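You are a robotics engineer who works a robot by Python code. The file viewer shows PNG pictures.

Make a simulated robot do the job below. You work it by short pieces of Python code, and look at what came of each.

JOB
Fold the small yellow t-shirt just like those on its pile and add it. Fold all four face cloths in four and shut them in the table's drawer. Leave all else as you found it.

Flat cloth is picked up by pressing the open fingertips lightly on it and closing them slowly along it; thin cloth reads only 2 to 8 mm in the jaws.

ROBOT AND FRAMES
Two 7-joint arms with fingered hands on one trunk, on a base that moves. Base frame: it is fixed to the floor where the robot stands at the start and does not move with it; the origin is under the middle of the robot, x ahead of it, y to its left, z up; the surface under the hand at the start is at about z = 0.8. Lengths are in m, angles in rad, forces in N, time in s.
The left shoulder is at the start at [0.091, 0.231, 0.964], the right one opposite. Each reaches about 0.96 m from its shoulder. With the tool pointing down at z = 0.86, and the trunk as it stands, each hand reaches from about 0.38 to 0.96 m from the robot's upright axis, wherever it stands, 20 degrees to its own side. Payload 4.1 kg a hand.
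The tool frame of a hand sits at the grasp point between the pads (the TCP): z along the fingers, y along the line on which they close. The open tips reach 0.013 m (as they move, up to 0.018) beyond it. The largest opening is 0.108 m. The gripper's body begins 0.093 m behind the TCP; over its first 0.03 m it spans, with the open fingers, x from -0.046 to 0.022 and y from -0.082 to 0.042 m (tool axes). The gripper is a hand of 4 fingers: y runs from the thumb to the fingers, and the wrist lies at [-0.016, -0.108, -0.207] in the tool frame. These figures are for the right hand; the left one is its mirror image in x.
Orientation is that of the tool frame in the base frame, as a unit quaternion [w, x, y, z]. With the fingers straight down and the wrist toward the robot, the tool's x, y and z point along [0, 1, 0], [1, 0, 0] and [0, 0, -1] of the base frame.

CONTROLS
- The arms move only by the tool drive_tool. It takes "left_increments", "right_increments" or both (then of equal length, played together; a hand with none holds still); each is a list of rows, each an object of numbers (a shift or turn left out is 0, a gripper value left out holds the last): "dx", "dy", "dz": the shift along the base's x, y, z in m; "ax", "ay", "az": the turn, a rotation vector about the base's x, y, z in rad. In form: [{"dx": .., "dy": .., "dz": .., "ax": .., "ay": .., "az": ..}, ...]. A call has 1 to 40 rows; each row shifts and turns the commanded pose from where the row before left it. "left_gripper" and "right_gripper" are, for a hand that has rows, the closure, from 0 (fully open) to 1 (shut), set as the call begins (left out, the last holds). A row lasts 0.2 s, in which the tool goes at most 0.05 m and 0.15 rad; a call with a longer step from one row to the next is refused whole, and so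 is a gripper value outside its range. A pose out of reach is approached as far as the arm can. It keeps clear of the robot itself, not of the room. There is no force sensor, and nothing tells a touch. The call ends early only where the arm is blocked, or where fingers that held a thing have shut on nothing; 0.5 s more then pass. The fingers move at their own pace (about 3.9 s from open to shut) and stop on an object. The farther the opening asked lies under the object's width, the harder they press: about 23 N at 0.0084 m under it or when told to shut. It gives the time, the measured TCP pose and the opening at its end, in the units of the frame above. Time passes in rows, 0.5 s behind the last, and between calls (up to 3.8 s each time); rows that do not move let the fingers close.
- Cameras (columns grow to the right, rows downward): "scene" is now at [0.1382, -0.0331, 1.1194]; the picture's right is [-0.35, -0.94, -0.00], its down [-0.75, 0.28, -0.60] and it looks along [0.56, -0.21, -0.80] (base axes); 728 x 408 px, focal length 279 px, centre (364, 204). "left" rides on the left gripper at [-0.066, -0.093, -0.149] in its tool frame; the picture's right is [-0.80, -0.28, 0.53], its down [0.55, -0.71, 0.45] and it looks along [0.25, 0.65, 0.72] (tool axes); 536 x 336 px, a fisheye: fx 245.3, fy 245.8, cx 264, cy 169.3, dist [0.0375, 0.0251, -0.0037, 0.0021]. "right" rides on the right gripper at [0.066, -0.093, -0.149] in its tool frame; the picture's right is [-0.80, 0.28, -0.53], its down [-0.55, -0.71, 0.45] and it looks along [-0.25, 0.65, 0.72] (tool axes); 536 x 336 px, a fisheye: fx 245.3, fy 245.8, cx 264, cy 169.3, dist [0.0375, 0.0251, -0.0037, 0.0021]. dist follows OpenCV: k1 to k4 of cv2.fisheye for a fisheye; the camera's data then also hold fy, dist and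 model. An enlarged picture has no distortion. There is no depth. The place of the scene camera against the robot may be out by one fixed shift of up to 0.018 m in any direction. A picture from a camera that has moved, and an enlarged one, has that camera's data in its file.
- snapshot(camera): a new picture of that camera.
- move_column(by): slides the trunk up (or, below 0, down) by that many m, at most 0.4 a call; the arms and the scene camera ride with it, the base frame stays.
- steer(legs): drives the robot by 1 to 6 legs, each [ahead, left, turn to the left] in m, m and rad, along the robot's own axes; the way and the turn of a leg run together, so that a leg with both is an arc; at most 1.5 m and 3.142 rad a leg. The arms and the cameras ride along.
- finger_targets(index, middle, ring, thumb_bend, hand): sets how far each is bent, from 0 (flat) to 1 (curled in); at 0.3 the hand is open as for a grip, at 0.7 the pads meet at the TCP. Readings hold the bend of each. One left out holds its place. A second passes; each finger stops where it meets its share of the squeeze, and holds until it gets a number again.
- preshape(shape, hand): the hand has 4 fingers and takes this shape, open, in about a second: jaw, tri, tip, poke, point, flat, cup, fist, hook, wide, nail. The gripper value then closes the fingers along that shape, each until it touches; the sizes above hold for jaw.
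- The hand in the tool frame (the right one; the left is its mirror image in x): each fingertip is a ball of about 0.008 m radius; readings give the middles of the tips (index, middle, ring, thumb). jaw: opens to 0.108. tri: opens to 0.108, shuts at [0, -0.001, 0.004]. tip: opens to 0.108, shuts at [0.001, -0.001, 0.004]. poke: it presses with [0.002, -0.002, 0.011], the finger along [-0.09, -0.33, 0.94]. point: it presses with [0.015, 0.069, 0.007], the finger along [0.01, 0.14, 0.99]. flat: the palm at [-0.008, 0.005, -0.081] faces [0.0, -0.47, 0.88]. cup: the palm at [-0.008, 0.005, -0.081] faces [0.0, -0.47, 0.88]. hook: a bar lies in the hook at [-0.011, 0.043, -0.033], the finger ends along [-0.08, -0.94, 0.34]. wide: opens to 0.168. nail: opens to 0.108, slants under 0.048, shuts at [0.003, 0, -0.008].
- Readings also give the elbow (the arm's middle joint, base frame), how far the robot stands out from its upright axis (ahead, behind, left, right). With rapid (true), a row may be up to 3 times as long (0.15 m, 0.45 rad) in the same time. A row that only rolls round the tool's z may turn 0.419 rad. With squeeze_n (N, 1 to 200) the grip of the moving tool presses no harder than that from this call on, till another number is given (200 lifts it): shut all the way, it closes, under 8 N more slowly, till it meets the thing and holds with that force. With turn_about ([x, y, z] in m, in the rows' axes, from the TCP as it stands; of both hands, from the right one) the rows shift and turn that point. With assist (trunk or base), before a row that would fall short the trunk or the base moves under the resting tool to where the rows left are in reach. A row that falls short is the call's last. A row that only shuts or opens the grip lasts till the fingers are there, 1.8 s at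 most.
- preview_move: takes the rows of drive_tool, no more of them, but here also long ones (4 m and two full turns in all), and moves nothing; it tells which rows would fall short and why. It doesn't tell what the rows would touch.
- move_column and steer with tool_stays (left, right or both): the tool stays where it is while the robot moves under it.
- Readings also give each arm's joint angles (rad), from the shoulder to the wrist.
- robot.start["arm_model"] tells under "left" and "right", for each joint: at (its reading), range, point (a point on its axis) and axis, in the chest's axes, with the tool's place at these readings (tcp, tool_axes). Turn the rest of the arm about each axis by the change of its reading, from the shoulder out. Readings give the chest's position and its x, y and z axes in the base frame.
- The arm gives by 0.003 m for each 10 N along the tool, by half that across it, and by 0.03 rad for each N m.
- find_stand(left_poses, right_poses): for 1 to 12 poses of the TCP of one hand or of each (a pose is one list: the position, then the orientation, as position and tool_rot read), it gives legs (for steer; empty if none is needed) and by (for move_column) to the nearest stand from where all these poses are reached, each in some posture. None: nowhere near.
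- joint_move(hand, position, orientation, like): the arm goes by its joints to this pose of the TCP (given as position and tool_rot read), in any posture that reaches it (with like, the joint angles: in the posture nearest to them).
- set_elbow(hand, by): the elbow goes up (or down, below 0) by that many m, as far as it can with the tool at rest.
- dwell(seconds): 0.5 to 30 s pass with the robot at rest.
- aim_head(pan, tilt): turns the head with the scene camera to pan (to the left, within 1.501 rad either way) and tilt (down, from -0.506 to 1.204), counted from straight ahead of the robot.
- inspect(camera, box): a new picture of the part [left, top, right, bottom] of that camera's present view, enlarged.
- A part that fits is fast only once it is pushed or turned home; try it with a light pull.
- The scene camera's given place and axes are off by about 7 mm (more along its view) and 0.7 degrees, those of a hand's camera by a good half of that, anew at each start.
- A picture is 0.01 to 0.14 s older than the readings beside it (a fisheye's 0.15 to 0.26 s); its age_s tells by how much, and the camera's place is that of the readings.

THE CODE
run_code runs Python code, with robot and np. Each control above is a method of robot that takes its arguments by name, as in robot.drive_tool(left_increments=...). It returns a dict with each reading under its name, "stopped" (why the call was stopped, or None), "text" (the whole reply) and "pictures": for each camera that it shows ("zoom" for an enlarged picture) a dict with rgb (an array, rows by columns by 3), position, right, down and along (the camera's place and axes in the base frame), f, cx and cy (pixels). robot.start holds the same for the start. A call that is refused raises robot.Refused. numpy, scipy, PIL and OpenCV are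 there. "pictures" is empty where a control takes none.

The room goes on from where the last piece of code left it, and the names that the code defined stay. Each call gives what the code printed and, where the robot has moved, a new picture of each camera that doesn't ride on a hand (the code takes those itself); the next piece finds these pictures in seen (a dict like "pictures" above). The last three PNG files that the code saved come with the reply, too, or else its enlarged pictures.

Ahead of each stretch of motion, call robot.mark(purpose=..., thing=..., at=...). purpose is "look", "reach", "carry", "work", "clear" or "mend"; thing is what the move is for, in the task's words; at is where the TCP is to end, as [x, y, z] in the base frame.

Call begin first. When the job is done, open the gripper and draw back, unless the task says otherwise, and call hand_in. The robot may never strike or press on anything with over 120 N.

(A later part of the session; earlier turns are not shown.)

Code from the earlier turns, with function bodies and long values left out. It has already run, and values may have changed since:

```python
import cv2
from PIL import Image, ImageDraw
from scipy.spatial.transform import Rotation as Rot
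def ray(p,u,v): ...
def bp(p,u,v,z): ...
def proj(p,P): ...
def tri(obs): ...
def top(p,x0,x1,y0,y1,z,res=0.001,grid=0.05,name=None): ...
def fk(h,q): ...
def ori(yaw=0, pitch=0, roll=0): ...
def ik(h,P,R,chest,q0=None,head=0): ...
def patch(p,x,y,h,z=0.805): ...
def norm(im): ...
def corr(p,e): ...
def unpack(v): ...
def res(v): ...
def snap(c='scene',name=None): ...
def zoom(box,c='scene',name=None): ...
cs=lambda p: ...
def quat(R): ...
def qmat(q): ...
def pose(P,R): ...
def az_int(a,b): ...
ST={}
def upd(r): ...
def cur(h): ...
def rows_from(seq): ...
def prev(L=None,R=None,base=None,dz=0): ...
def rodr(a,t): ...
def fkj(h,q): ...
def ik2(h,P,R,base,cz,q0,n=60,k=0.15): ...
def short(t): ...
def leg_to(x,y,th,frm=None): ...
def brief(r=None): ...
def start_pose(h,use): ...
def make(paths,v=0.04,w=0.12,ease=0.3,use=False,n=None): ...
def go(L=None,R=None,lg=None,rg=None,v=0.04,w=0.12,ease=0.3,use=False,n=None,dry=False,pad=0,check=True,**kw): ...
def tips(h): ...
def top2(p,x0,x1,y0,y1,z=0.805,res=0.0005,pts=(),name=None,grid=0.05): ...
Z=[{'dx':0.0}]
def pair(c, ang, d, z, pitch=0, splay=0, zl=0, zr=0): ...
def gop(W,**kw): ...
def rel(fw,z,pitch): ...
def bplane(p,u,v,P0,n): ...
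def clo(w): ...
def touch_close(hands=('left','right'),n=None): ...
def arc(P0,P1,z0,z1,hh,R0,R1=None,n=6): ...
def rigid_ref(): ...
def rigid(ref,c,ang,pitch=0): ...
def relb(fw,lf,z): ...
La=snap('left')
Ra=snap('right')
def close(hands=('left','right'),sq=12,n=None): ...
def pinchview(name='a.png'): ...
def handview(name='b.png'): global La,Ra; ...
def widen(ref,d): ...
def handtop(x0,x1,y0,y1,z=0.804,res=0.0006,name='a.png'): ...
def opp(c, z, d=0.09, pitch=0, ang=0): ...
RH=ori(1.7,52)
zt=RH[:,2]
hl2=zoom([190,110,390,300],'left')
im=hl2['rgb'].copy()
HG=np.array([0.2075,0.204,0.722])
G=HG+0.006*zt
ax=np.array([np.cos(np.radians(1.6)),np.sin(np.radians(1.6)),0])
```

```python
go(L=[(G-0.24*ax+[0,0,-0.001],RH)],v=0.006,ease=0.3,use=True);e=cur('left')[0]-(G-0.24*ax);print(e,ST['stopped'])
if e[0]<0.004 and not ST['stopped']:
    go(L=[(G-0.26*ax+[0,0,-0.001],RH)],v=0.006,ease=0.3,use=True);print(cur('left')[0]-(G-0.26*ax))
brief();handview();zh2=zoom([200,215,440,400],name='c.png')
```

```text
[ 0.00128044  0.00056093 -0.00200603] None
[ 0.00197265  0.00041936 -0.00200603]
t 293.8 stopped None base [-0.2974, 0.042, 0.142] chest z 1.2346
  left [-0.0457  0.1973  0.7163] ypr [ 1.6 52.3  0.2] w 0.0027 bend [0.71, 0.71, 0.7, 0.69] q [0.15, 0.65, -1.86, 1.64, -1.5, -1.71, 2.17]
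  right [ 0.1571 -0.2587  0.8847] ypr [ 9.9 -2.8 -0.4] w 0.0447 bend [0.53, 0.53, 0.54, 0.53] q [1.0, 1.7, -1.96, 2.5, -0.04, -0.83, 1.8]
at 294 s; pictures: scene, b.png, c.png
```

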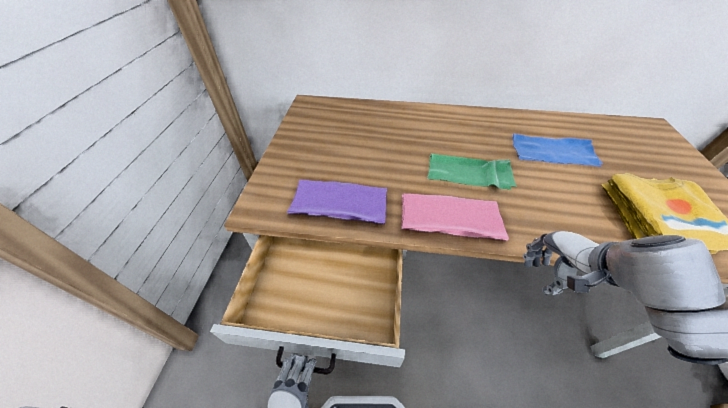

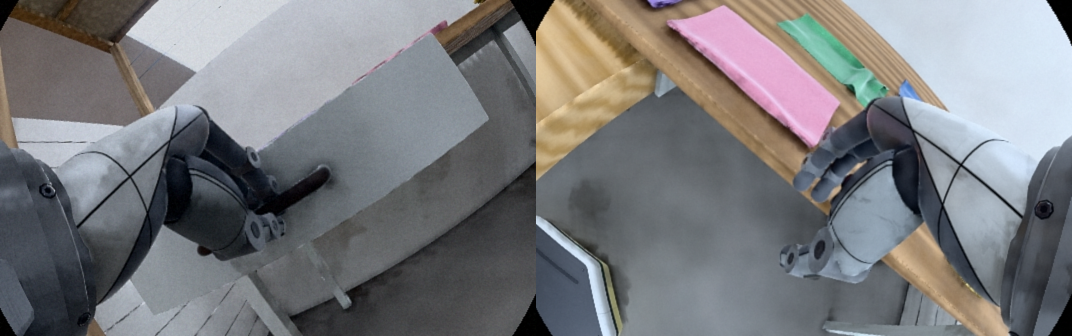

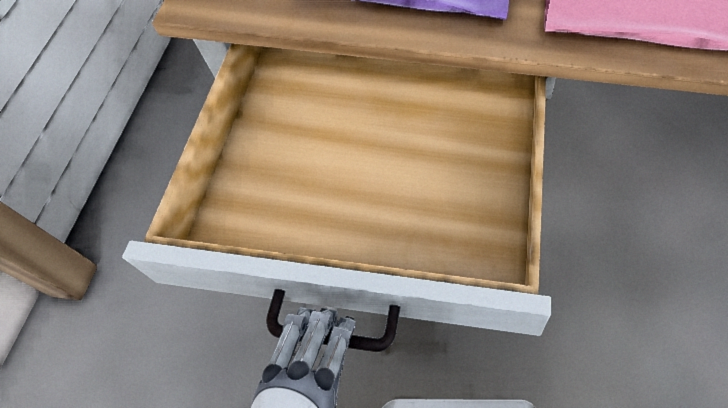

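```python
axn=ax
print('front top L,R',bplane(zh2,122,256,[-0.0175,0.21,0],axn).round(3),bplane(zh2,551,314,[-0.0175,0.21,0],axn).round(3),'bottom R',bplane(zh2,541,335,[-0.0175,0.21,0],axn).round(3))
for z in (0.755,0.765):
    a=bp(zh2,154,236,z);b_=bp(zh2,236,46,z);c_=bp(zh2,530,285,z);d_=bp(zh2,538,77,z);print(z,a.round(3),b_.round(3),c_.round(3),d_.round(3))
    nn=np.array([-ax[1],ax[0],0]);print('  floor',bplane(zh2,190,232,a,nn).round(3),bplane(zh2,258,56,a,nn).round(3))
zz=zoom([280,165,400,235]);top2(zz,0.24,0.5,0.03,0.39,z=0.806,name='c.png');
c=(0.365,0.203)
P0=cur('left')[0]
Lw=[(P0-0.04*zt,RH),([-0.05,0.22,0.83],ori(-10,35)),([0.12,0.27,0.92],ori(-50,12)),opp(c,0.88)[0],opp(c,0.84)[0]]
Rw=[([0.17,-0.255,0.89],ori(15)),([0.22,-0.2,0.91],ori(30)),([0.33,-0.02,0.92],ori(62)),opp(c,0.88)[1],opp(c,0.84)[1]]
go(L=Lw,R=Rw,dry=True,w=0.135)
```

```text
front top L,R [-0.023  0.407  0.783] [-0.011 -0.008  0.781] bottom R [-0.011 -0.008  0.689]
0.755 [0.006 0.4   0.755] [0.244 0.407 0.755] [0.017 0.011 0.755] [0.256 0.019 0.755]
  floor [0.035 0.401 0.678] [0.276 0.407 0.684]
0.765 [0.004 0.395 0.765] [0.238 0.401 0.765] [0.015 0.012 0.765] [0.25  0.02  0.765]
  floor [0.033 0.395 0.689] [0.269 0.402 0.695]
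20 rows: every row is in reach
at 294 s; pictures: scene, c.png
```

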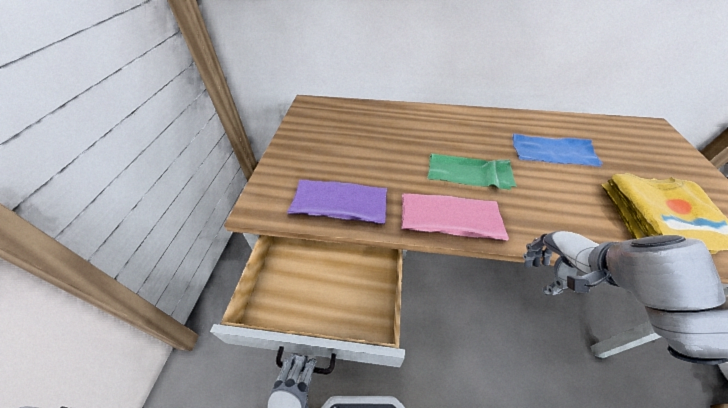

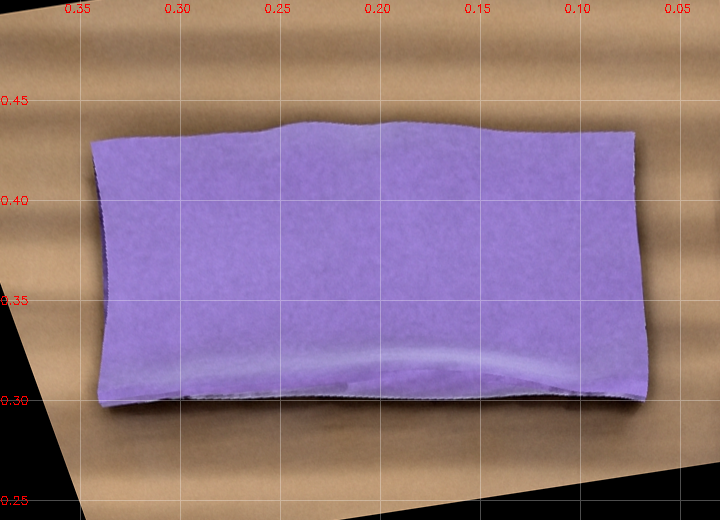

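```python
robot.mark(purpose='clear',thing="the table's drawer",at=(P0-0.04*zt).tolist())
upd(robot.drive_tool(left_increments=Z,left_gripper=clo(0.045)))
c=(0.369,0.2055)
Lw[-2:]=[opp(c,0.88,0.088,ang=2)[0],opp(c,0.838,0.088,ang=2)[0]];Rw[-2:]=[opp(c,0.88,0.088,ang=2)[1],opp(c,0.838,0.088,ang=2)[1]]
robot.mark(purpose='reach',thing='the purple face cloth',at=Rw[-1][0].tolist())
go(L=Lw,R=Rw,w=0.135);brief();print(ST['left_elbow'],ST['right_elbow'])
handview();handtop(0.22,0.52,0.02,0.40,z=0.806)
```

```text
t 300.8 stopped None base [-0.2974, 0.042, 0.142] chest z 1.2344
  left [0.3261 0.2041 0.8382] ypr [-87.7   0.1  -0.2] w 0.0444 bend [0.53, 0.53, 0.53, 0.54] q [1.46, 0.69, -2.1, 1.27, -0.22, 0.63, 1.39]
  right [0.4138 0.2064 0.8376] ypr [91.8 -0.2  0.1] w 0.0447 bend [0.53, 0.53, 0.54, 0.53] q [1.58, 0.24, -2.45, 0.85, 0.42, 0.64, 1.39]
[0.1, 0.466, 1.237] [0.202, -0.088, 1.223]
at 301 s; pictures: scene, b.png, a.png
```

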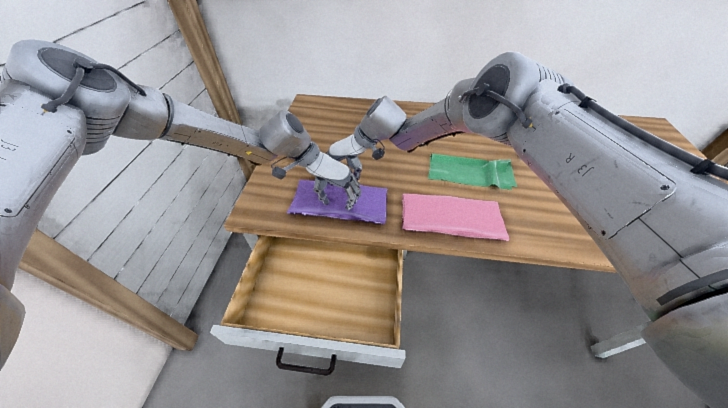

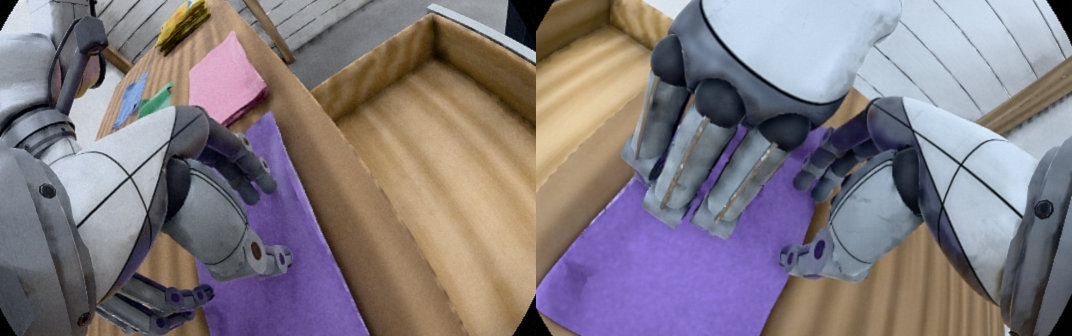

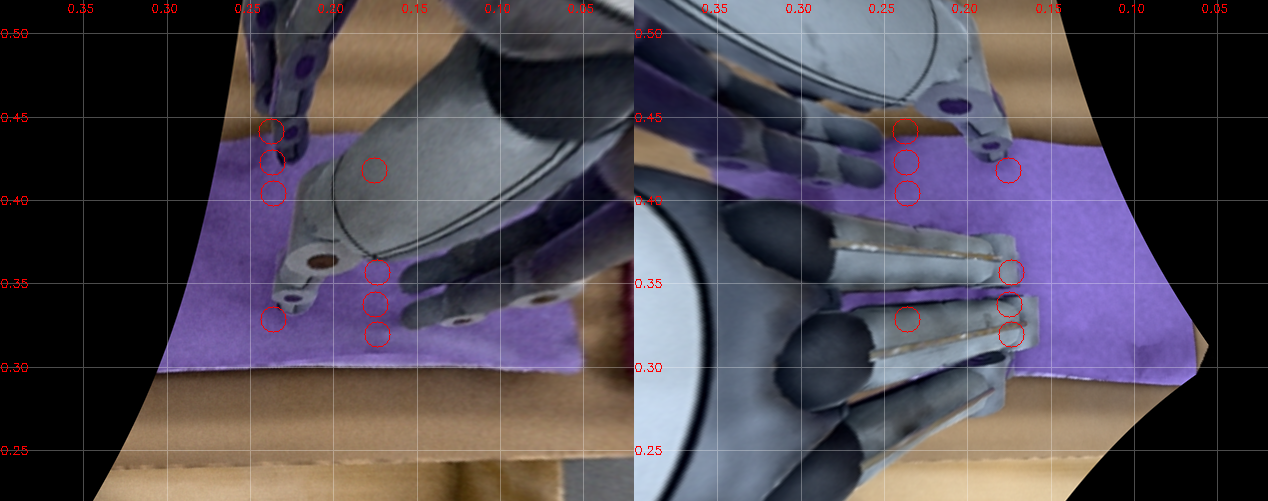

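```python
zc2=zoom([400,0,500,100],'left','c.png')
X,e=tri([(La,434,15),(zh2,529,285)]);print('rim corner',X,e)
d=ray(La,436,57);o=La['position'];t=np.linalg.lstsq(d[:2,None],(X-o)[:2],rcond=None)[0][0];print('floor corner',o+t*d)
Lp,Rp=opp((0.369,0.205),0.8115,0.088,ang=2)
go(L=[Lp],R=[Rp],v=0.009);brief()
robot.mark(purpose='work',thing='the purple face cloth',at=[0.41,0.205,0.95])
close(sq=14);brief();print(ST['left_fingertips'],ST['right_fingertips']);pinchview()
```

```text
rim corner [0.01277733 0.01479458 0.76565304] [array([-1.4, -0.2]), array([-1.8,  1.4])]
floor corner [0.01366254 0.01401716 0.68234437]
t 302.0 stopped None base [-0.2974, 0.042, 0.142] chest z 1.2358
  left [0.3257 0.2033 0.8175] ypr [-88.1   0.1  -0. ] w 0.0447 bend [0.55, 0.54, 0.53, 0.53] q [1.42, 0.66, -2.09, 1.22, -0.22, 0.64, 1.35]
  right [0.4137 0.2064 0.8175] ypr [92.3  0.5 -0.4] w 0.045 bend [0.54, 0.53, 0.54, 0.52] q [1.49, 0.23, -2.36, 0.74, 0.28, 0.67, 1.43]
t 305.5 stopped None base [-0.2974, 0.0421, 0.142] chest z 1.2354
  left [0.3262 0.2029 0.8173] ypr [-88.2  -0.2   0. ] w 0.0 bend [0.71, 0.71, 0.71, 0.64] q [1.42, 0.65, -2.1, 1.21, -0.22, 0.64, 1.36]
  right [0.4129 0.2079 0.8172] ypr [92.3  0.5 -0.4] w 0.0012 bend [0.71, 0.71, 0.72, 0.63] q [1.49, 0.22, -2.36, 0.74, 0.28, 0.67, 1.44]
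[[-0.0065, -0.0006, 0.0031], [0.01, 0.0018, 0.0039], [0.0262, 0.003, 0.001], [0.0015, -0.018, 0.0036]] [[0.0085, 0.0043, 0.0046], [-0.0101, 0.0021, 0.0052], [-0.0269, 0.0002, 0.0003], [0.0006, -0.0148, 0.0022]]
at 305 s; pictures: scene, c.png, a.png
```

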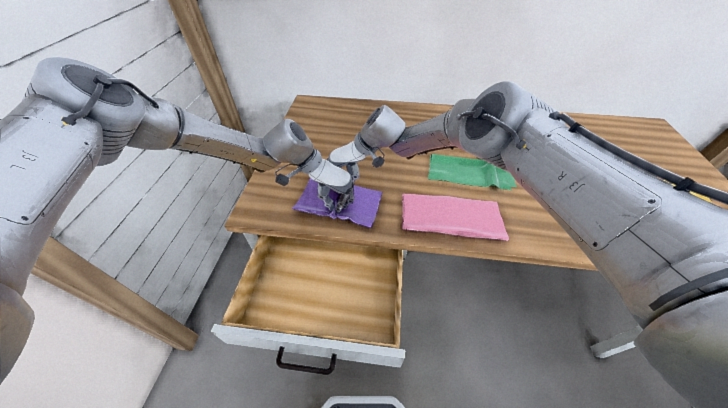

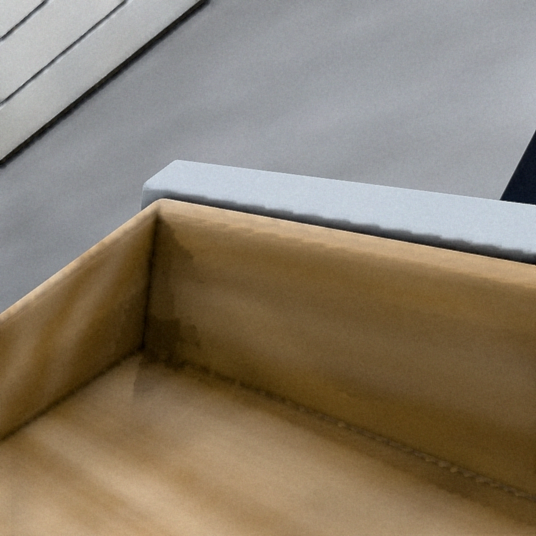

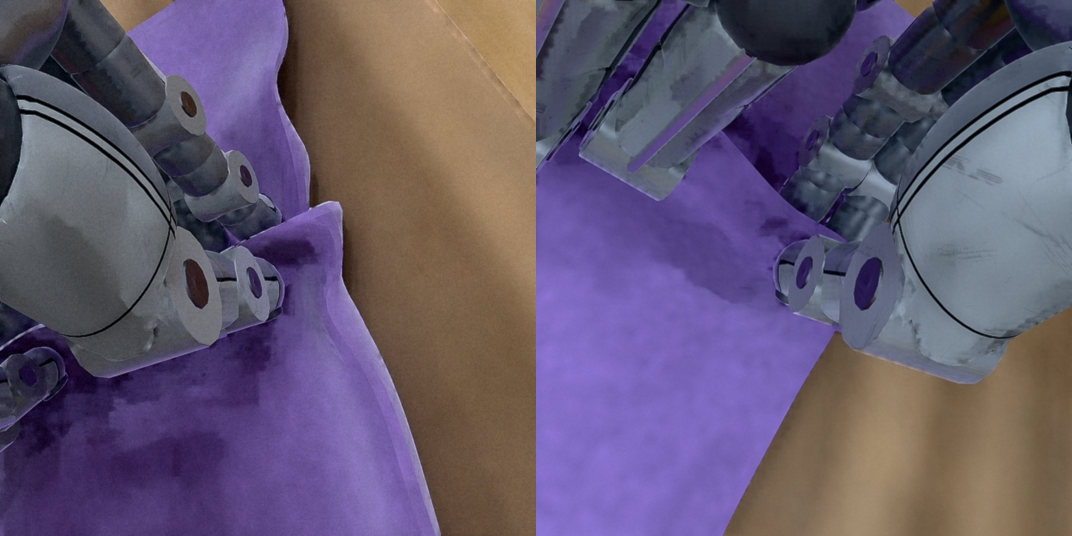

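```python
def ref_opp():
    (pl,Rl),(pr,Rr)=cur('left'),cur('right');c=(pl+pr)/2
    return dict(c=c,L=(pl-c,Rl),R=(pr-c,Rr))
def rig2(ref,c,yaw=0,roll=0):
    # roll>0 tips the fingers toward +y
    M=Rot.from_euler('x',roll,degrees=True).as_matrix()@Rot.from_euler('z',yaw,degrees=True).as_matrix()
    return tuple((np.array(c,float)+M@ref[k][0],M@ref[k][1]) for k in 'LR')
def pinch_line():
    P=[]
    for h in('left','right'):
        T=tips(h);P.append((T[3]+(T[0]+T[1])/2)/2)
    d=P[1]-P[0];return np.degrees(np.arctan2(d[1],d[0])),(P[0]+P[1])/2
ref=ref_opp();print(pinch_line())
gop([rig2(ref,ref['c']+[0,0,0.04]),rig2(ref,[0.35,0.205,0.955],4)],v=0.025);brief();print(pinch_line())
handview();zz=zoom([260,110,420,240],name='c.png')
```

```text
(np.float64(-6.340864741166112), array([0.37039915, 0.20689965, 0.81369502]))
t 307.4 stopped None base [-0.2974, 0.042, 0.142] chest z 1.2341
  left [0.3056 0.2001 0.9499] ypr [-84.3   0.    0.2] w 0.0 bend [0.71, 0.71, 0.71, 0.65] q [1.69, 0.84, -2.13, 1.52, -0.26, 0.58, 1.58]
  right [0.3923 0.2087 0.9496] ypr [96.2  0.3 -0.2] w 0.0 bend [0.7, 0.71, 0.72, 0.65] q [1.72, 0.42, -2.23, 1.05, 0.05, 0.67, 1.61]
(np.float64(-3.236941746493436), array([0.3487481 , 0.2054319 , 0.94571952]))
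at 308 s; pictures: scene, b.png, c.png
```

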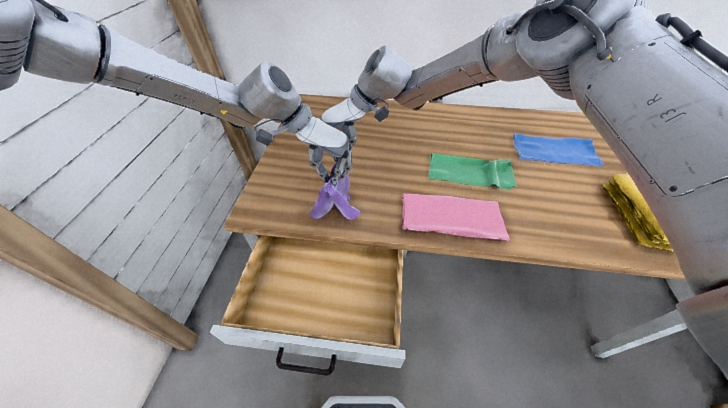

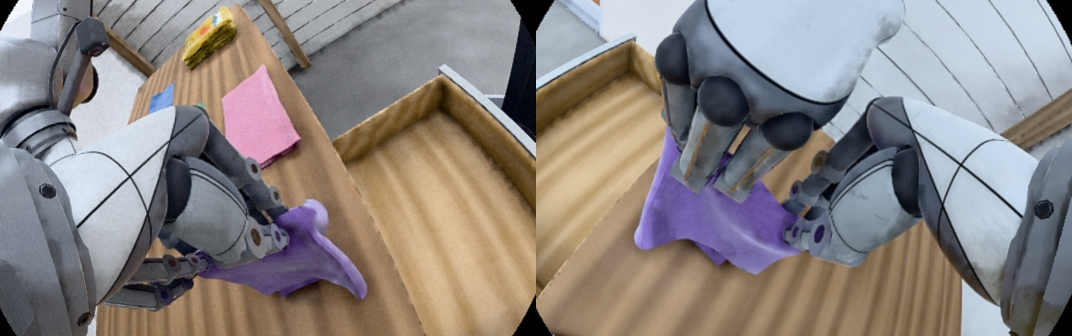

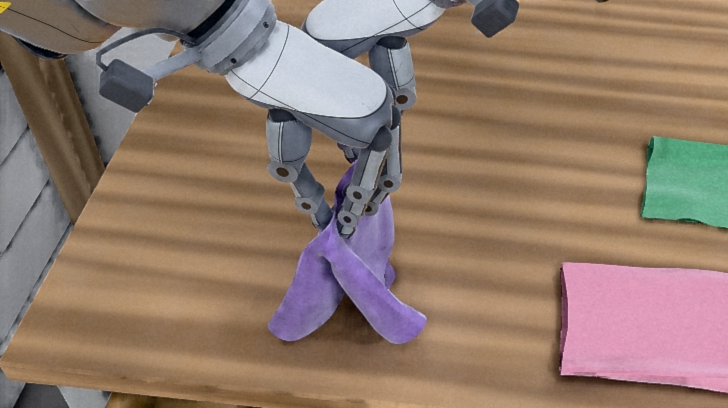

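```python
print('left leg',tri([(zz,280,335),(La,362,295),(Ra,104,244)]))
a=zoom([190,170,400,320],'left');b_=zoom([80,110,290,290],'right');Image.fromarray(np.hstack([a['rgb'],b_['rgb']])).save('a.png')
xc=0.122
W=[rig2(ref,[0.25,0.36,0.955],7),rig2(ref,[xc,0.49,0.90],8,5),rig2(ref,[xc,0.46,0.83],8,8),rig2(ref,[xc,0.40,0.812],8,8),rig2(ref,[xc,0.34,0.775],8,8),rig2(ref,[xc,0.29,0.735],8,8),rig2(ref,[xc,0.24,0.705],8,8)]
gop(W,dry=True,v=0.03)
W=[rig2(ref,[0.25,0.05,0.955],7),rig2(ref,[xc,-0.07,0.90],8,-5),rig2(ref,[xc,-0.04,0.83],8,-8),rig2(ref,[xc,0.02,0.812],8,-8),rig2(ref,[xc,0.08,0.775],8,-8),rig2(ref,[xc,0.13,0.735],8,-8),rig2(ref,[xc,0.18,0.705],8,-8)]
gop(W,dry=True,v=0.03)
```

```text
left leg (array([0.29175109, 0.22445927, 0.79651969]), [array([44.5, 15.1]), array([-13.4, -28.3]), array([ 37.9, -50.2])])
28 rows: every row is in reach
27 rows: every row is in reach
at 308 s; pictures: scene, a.png
```

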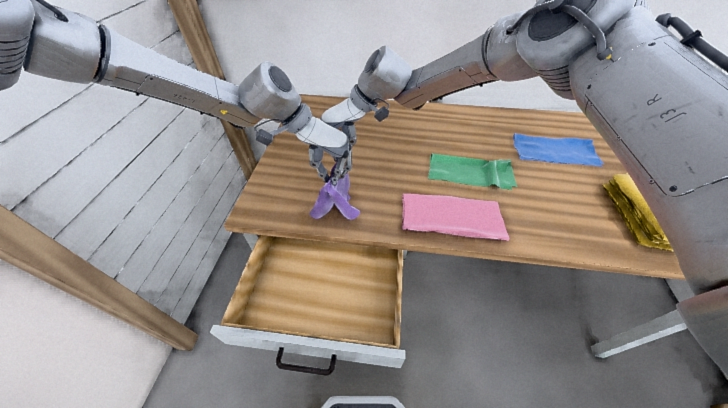

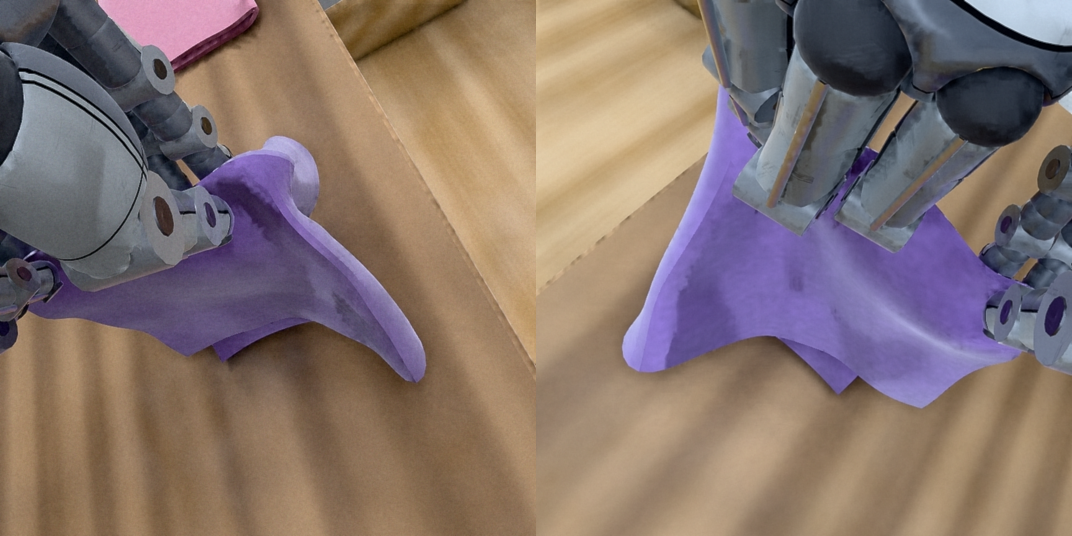

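```python
ny=np.array([0,1.,0])
for nm,p,uv,ys in [('L outer',a,(190,355),(0.21,0.225,0.24)),('L inner',a,(228,360),(0.2,0.21,0.225)),('L tip',a,(415,380),(0.25,0.265)),('R outer',b_,(922-536,406),(0.2,0.185,0.17)),('R inner',b_,(838-536,392),(0.21,0.2,0.185)),('R tip',b_,(632-536,370),(0.16,0.145))]:
    print(nm,[bplane(p,*uv,[0,y,0],ny).round(3).tolist() for y in ys])
zz=zoom([300,165,375,228],name='c.png')
```

```text
L outer [[0.444, 0.21, 0.738], [0.402, 0.225, 0.81], [0.361, 0.24, 0.882]]
L inner [[0.474, 0.2, 0.618], [0.446, 0.21, 0.675], [0.404, 0.225, 0.759]]
L tip [[0.337, 0.25, 0.541], [0.294, 0.265, 0.775]]
R outer [[0.431, 0.2, 0.797], [0.416, 0.185, 0.846], [0.401, 0.17, 0.895]]
R inner [[0.401, 0.21, 0.68], [0.395, 0.2, 0.721], [0.386, 0.185, 0.783]]
R tip [[0.274, 0.16, 0.633], [0.293, 0.145, 0.768]]
at 308 s; pictures: c.png
```

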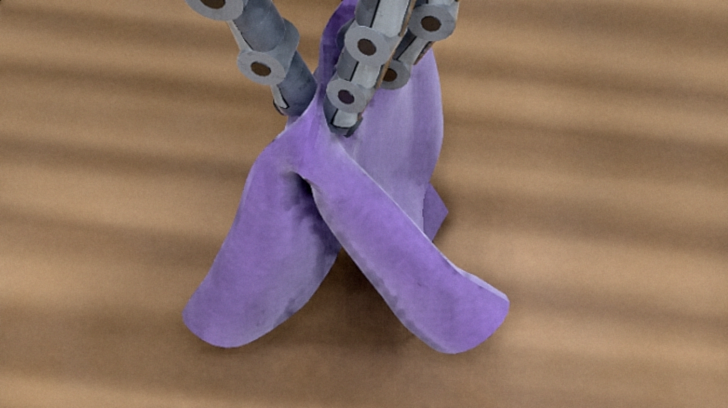

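```python
print('R inner',tri([(zz,447,218),(b_,302,392)]))
print('R tip',tri([(zz,490,330),(b_,98,362)]))
print('L tip',tri([(zz,200,335),(a,417,375)]))
print('R outer?',tri([(zz,441,150),(b_,386,406)]))
print(cur('left')[0],cur('right')[0])
```

```text
R inner (array([0.38345298, 0.17891546, 0.79868261]), [array([-4.5, -1.6]), array([-2.9,  3.6])])
R tip (array([0.29990897, 0.14195885, 0.82708918]), [array([1.8, 0.3]), array([ 1.5, -1.6])])
L tip (array([0.28560626, 0.26476168, 0.81699569]), [array([-3.7,  1.8]), array([-3.7, -2.7])])
R outer? (array([0.42907997, 0.19366852, 0.79680666]), [array([-11.6,  -5.5]), array([-7.3,  8.9])])
[0.3056 0.2001 0.9499] [0.3923 0.2087 0.9496]
at 308 s; pictures: none, as the robot has not moved
```

```python
robot.mark(purpose='mend',thing='the purple face cloth',at=[0.41,0.21,0.82])
gop([rig2(ref,[0.355,0.205,0.90],5),rig2(ref,[0.365,0.205,0.86],6),rig2(ref,[0.37,0.205,0.822],7)],v=0.014);brief()
handview();zz=zoom([280,160,400,240],name='c.png')
```

```text
t 310.9 stopped None base [-0.2975, 0.042, 0.142] chest z 1.2346
  left [0.3287 0.1959 0.831 ] ypr [-81.2  -0.2   0.1] w 0.0 bend [0.71, 0.71, 0.71, 0.64] q [1.45, 0.68, -2.1, 1.29, -0.23, 0.52, 1.48]
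  right [0.4131 0.2132 0.8224] ypr [99.1  0.2 -0. ] w 0.0 bend [0.7, 0.71, 0.72, 0.65] q [1.39, 0.16, -2.19, 0.45, -0.0, 0.91, 1.49]
at 311 s; pictures: scene, b.png, c.png
```

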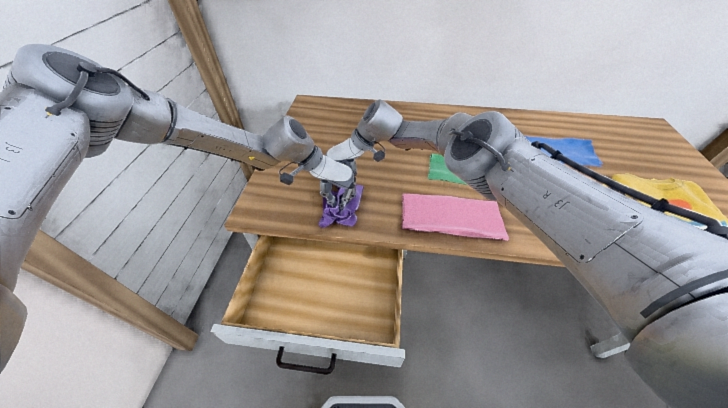

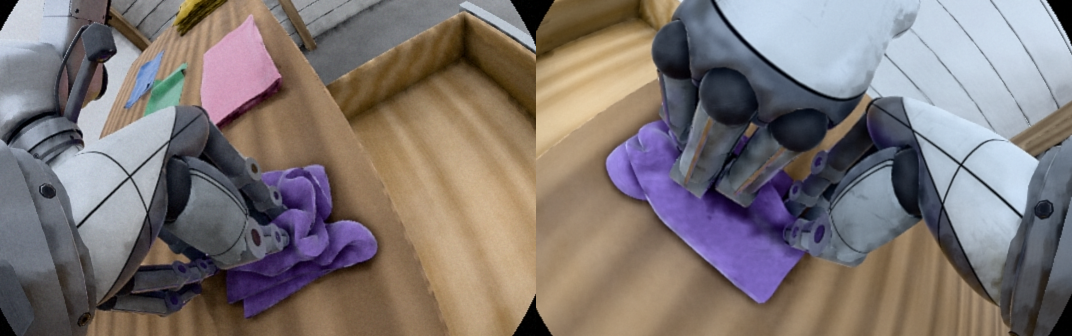

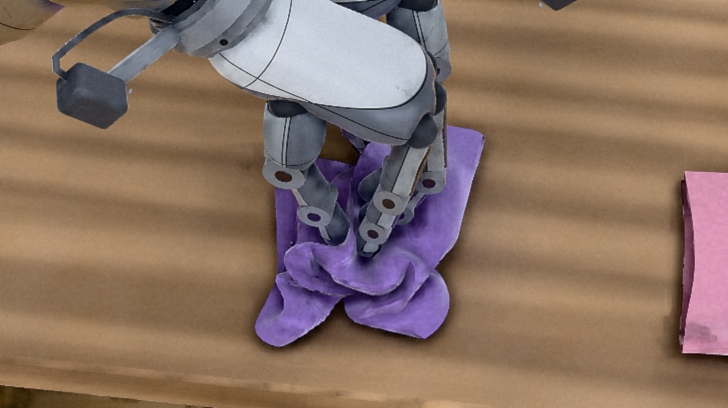

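```python
robot.mark(purpose='mend',thing='the purple face cloth',at=[0.41,0.31,0.965])
gop([rig2(ref,[0.368,0.215,0.90],7),rig2(ref,[0.365,0.27,0.965],7,8),rig2(ref,[0.36,0.31,0.97],7,20)],v=0.028);brief()
handview();zz=zoom([240,110,400,240],name='c.png')
```

```text
t 313.2 stopped None base [-0.2974, 0.042, 0.142] chest z 1.2333
  left [0.3162 0.3052 0.9582] ypr [-80.3 -20.    3. ] w 0.0 bend [0.71, 0.71, 0.71, 0.65] q [1.84, 0.84, -2.3, 1.45, -0.58, 0.68, 1.87]
  right [0.403  0.3176 0.9708] ypr [100.3  20.1  -4. ] w 0.0 bend [0.7, 0.71, 0.72, 0.65] q [1.5, 0.27, -1.86, 0.74, 0.03, 0.75, 1.43]
at 314 s; pictures: scene, b.png, c.png
```

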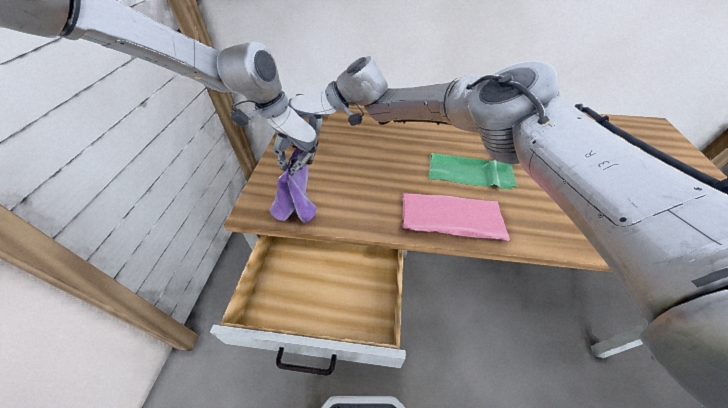

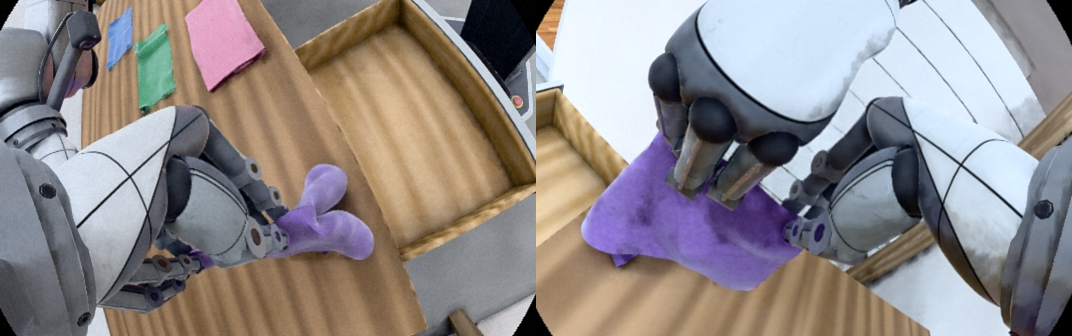

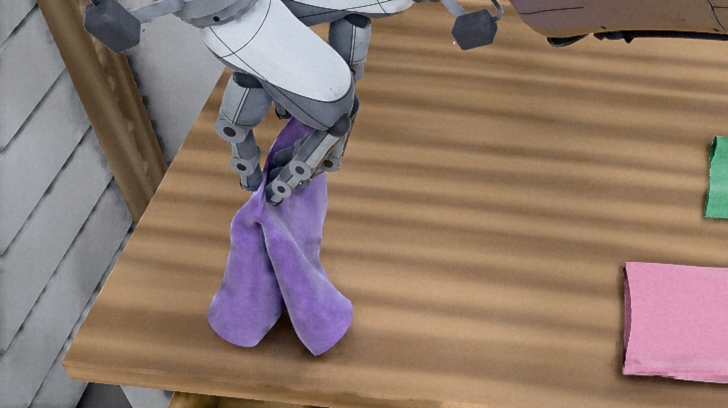

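```python
robot.mark(purpose='mend',thing='the purple face cloth',at=[0.41,0.17,0.85])
gop([rig2(ref,[0.385,0.20,0.965],6,3),rig2(ref,[0.39,0.175,0.93],6,0),rig2(ref,[0.38,0.175,0.885],6),rig2(ref,[0.365,0.175,0.85],6)],v=0.02);brief()
handview();zz=zoom([290,160,410,240],name='c.png')
```

```text
t 317.3 stopped None base [-0.2974, 0.042, 0.142] chest z 1.2343
  left [0.3214 0.1666 0.8496] ypr [-82.5  -0.4  -0.3] w 0.0 bend [0.71, 0.71, 0.71, 0.65] q [1.44, 0.68, -1.97, 1.31, -0.47, 0.56, 1.69]
  right [0.4078 0.1814 0.8504] ypr [98.1  0.5 -0.4] w 0.0 bend [0.7, 0.71, 0.72, 0.65] q [1.48, 0.36, -2.12, 0.82, -0.09, 0.74, 1.52]
at 317 s; pictures: scene, b.png, c.png
```

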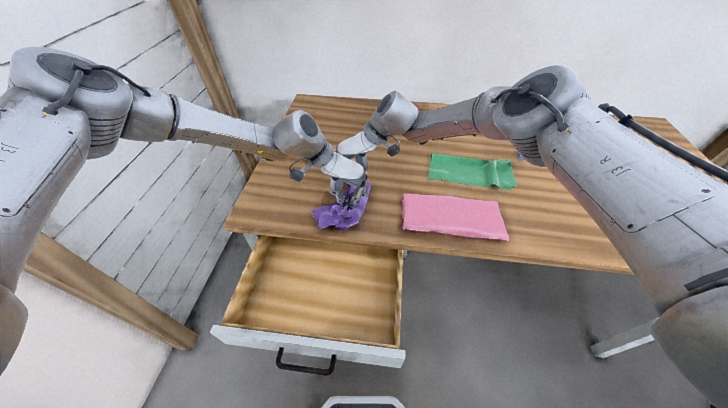

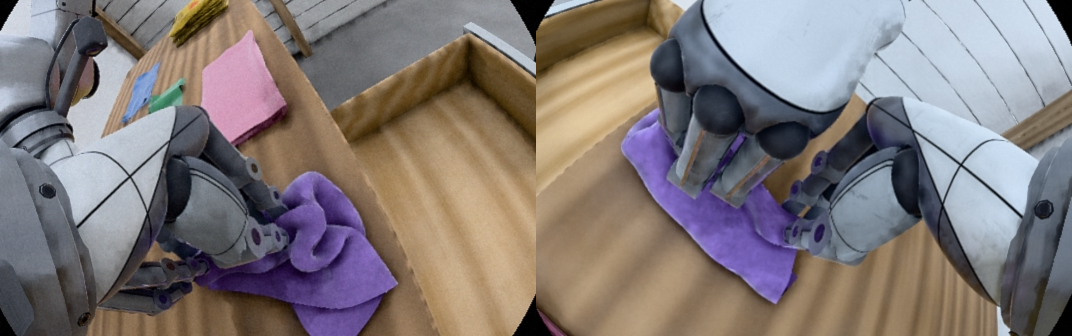

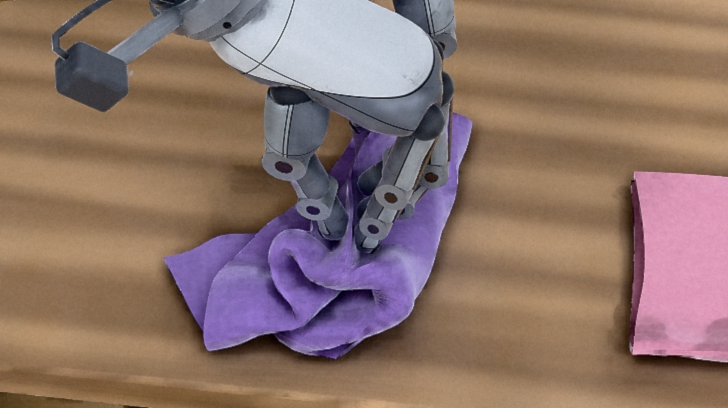

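```python
upd(robot.drive_tool(left_increments=Z,right_increments=Z,left_gripper=clo(0.04),right_gripper=clo(0.04)))
go(L=[([0.32,0.17,0.895],ori(-82)),([0.31,0.30,0.95],ori(-50))],R=[([0.41,0.18,0.895],ori(98)),([0.40,0.05,0.95],ori(55))],v=0.035,w=0.135);brief()
handview();zz=zoom([295,170,395,240],name='c.png');top2(zz,0.22,0.5,0.05,0.35,z=0.806,name='a.png',res=0.0004);
```

```text
t 321.6 stopped None base [-0.2974, 0.042, 0.142] chest z 1.2343
  left [0.31   0.3003 0.9498] ypr [-49.8  -0.2   0.4] w 0.0399 bend [0.55, 0.55, 0.55, 0.55] q [1.7, 1.06, -2.21, 1.68, -0.48, 0.25, 2.12]
  right [0.4    0.0496 0.9499] ypr [54.8 -0.1 -0.1] w 0.039 bend [0.55, 0.55, 0.55, 0.56] q [1.83, 0.79, -2.37, 1.6, -0.12, 0.06, 2.17]
at 322 s; pictures: scene, b.png, c.png, a.png
```

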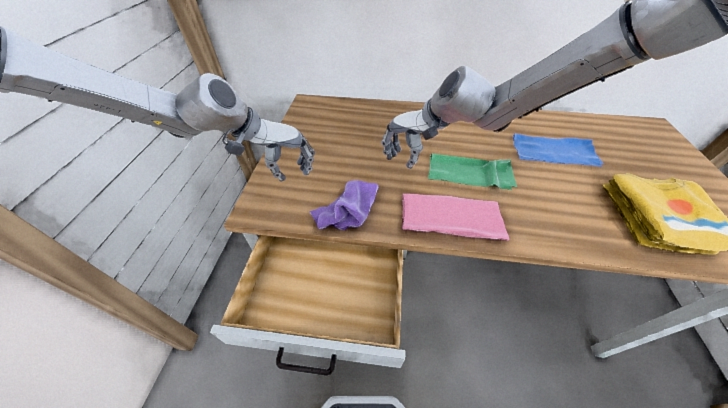

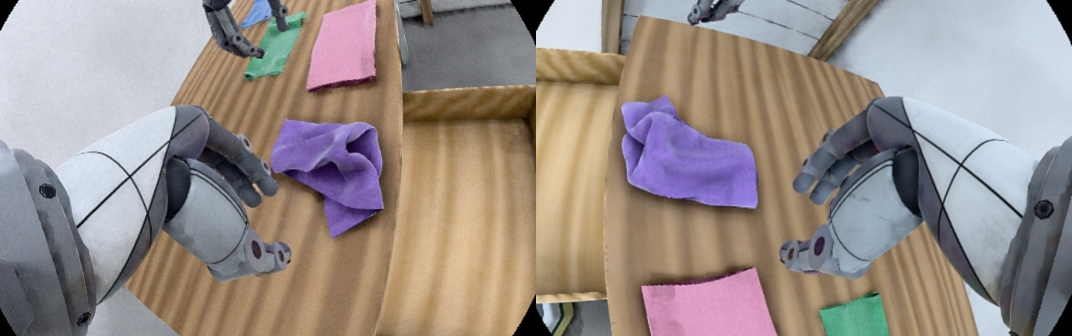

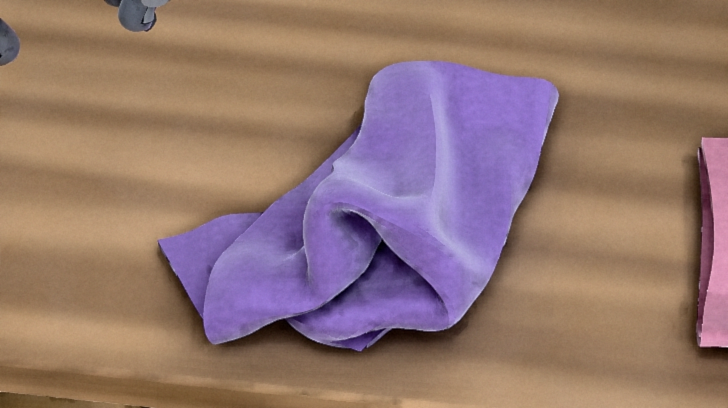

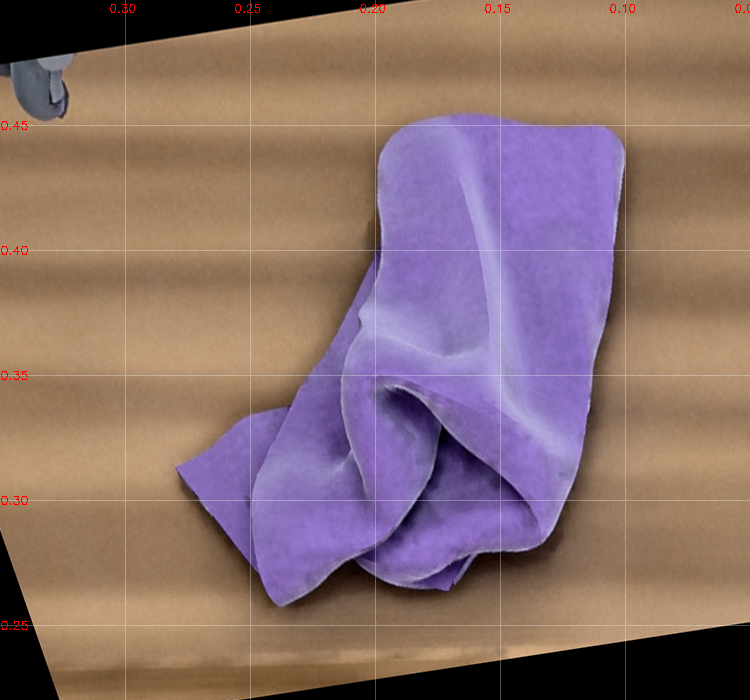

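```python
zl=zoom([262,110,398,246],'left','a.png');zr=zoom([75,80,235,225],'right','b.png')
```

```text
at 322 s; pictures: a.png, b.png
```

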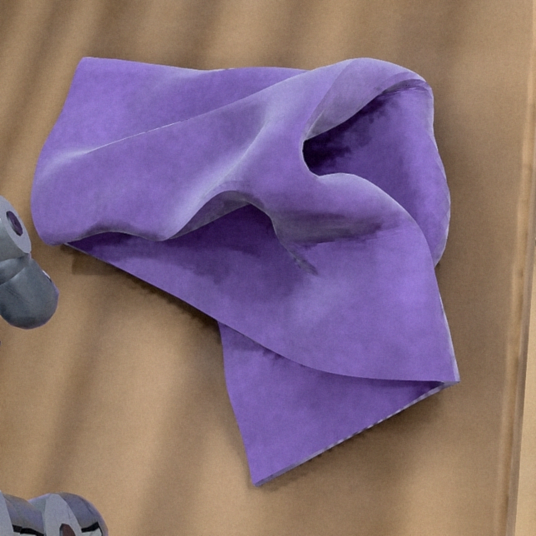

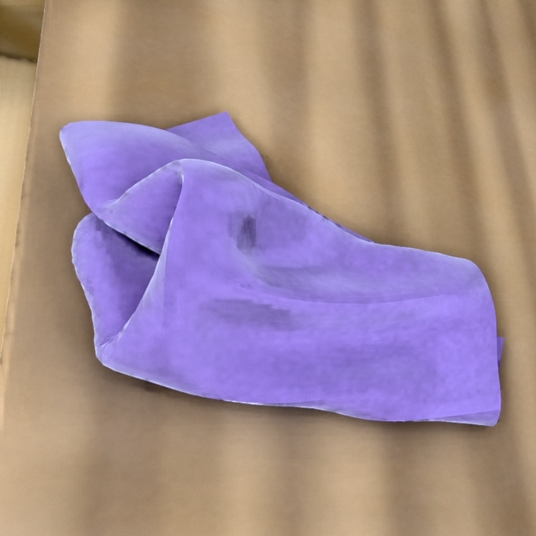

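```python
print('A',tri([(zl,83,58),(zr,497,425)]),'C',tri([(zl,255,485),(zr,225,112)]),'E',bp(zr,503,338,0.804))
PR=np.array([0.435,0.121])
robot.mark(purpose='mend',thing='the purple face cloth',at=[*PR,0.811])
go(R=[([0.428,0.105,0.885],ori(20)),([*PR,0.845],ori(8))],rg=clo(0.036),v=0.035,w=0.135);brief()
handview();handtop(0.22,0.52,0.02,0.36,z=0.806)
```

```text
A (array([0.43222077, 0.10095519, 0.81745591]), [array([3.3, 0.1]), array([ 3.1, -1.5])]) C (array([0.31358167, 0.28314207, 0.80360903]), [array([-0.8, -0. ]), array([-0.6,  0.1])]) E [0.44949453 0.15560148 0.804     ]
t 324.1 stopped None base [-0.2974, 0.042, 0.142] chest z 1.2341
  left [0.3098 0.3007 0.9497] ypr [-49.8  -0.2   0.4] w 0.0399 bend [0.55, 0.55, 0.55, 0.55] q [1.7, 1.06, -2.21, 1.68, -0.48, 0.25, 2.12]
  right [0.4362 0.1213 0.8442] ypr [8.4 0.2 0.1] w 0.036 bend [0.56, 0.57, 0.57, 0.56] q [1.79, 0.33, -2.48, 1.51, 0.74, -0.52, 2.35]
at 324 s; pictures: scene, b.png, a.png
```

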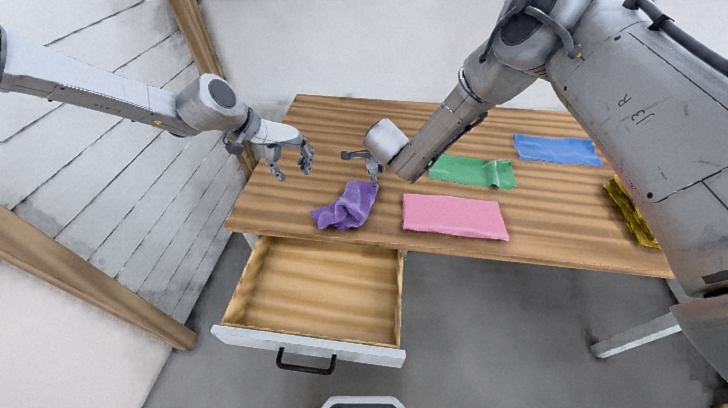

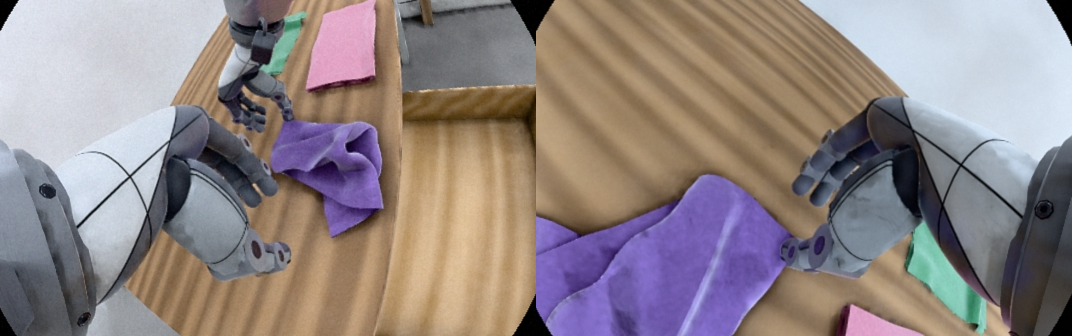

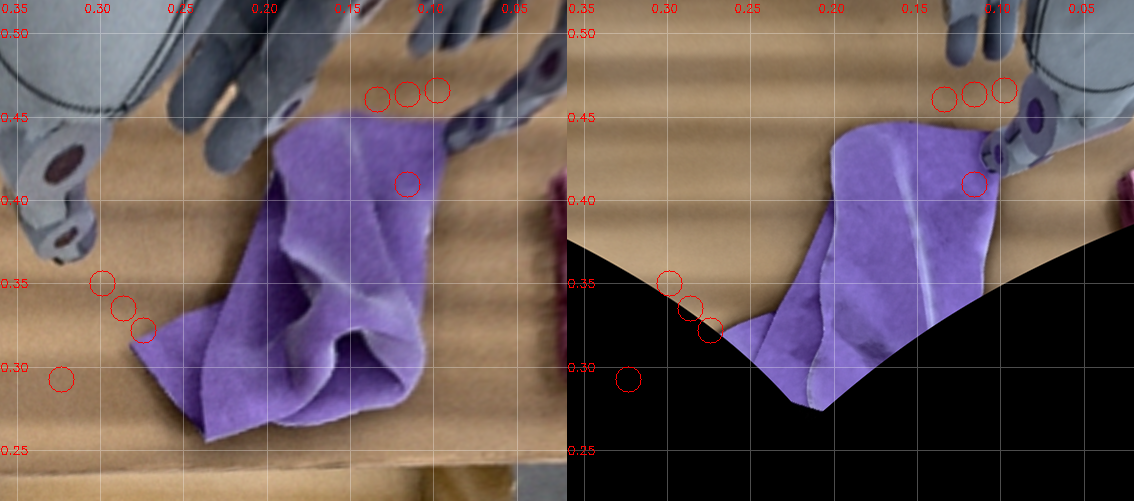

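```python
PR=np.array([0.423,0.119])
go(R=[([*PR,0.832],ori(8)),([*PR,0.812],ori(8))],v=0.011);brief()
close(['right'],sq=14);print(ST['right_fingertips'])
go(R=[([*(PR+[0.002,-0.004]),0.85],ori(8)),([0.44,0.04,0.90],ori(8))],v=0.022);brief()
handview();zz=zoom([295,150,435,245],name='c.png');handtop(0.22,0.52,0.0,0.36,z=0.804)
```

```text
t 325.5 stopped None base [-0.2974, 0.042, 0.142] chest z 1.2356
  left [0.3093 0.3006 0.9499] ypr [-49.8  -0.1   0.4] w 0.0399 bend [0.55, 0.55, 0.55, 0.55] q [1.7, 1.06, -2.21, 1.67, -0.48, 0.25, 2.12]
  right [0.4225 0.1195 0.8156] ypr [ 7.9 -0.3  0. ] w 0.0369 bend [0.56, 0.57, 0.57, 0.56] q [1.68, 0.36, -2.37, 1.5, 0.72, -0.63, 2.26]
[[0.0081, -0.0024, 0.0035], [-0.0105, 0.0019, 0.0036], [-0.0266, 0.0008, 0.0014], [-0.0009, -0.0186, 0.0028]]
t 329.8 stopped None base [-0.2974, 0.042, 0.142] chest z 1.234
  left [0.3099 0.3005 0.9497] ypr [-49.8  -0.2   0.4] w 0.0399 bend [0.55, 0.55, 0.55, 0.55] q [1.7, 1.06, -2.21, 1.68, -0.48, 0.25, 2.12]
  right [0.4407 0.0394 0.8967] ypr [ 7.9  0.2 -0. ] w 0.0 bend [0.71, 0.71, 0.71, 0.64] q [1.68, 0.7, -2.16, 1.71, 0.73, -0.74, 1.97]
at 330 s; pictures: scene, b.png, c.png, a.png
```

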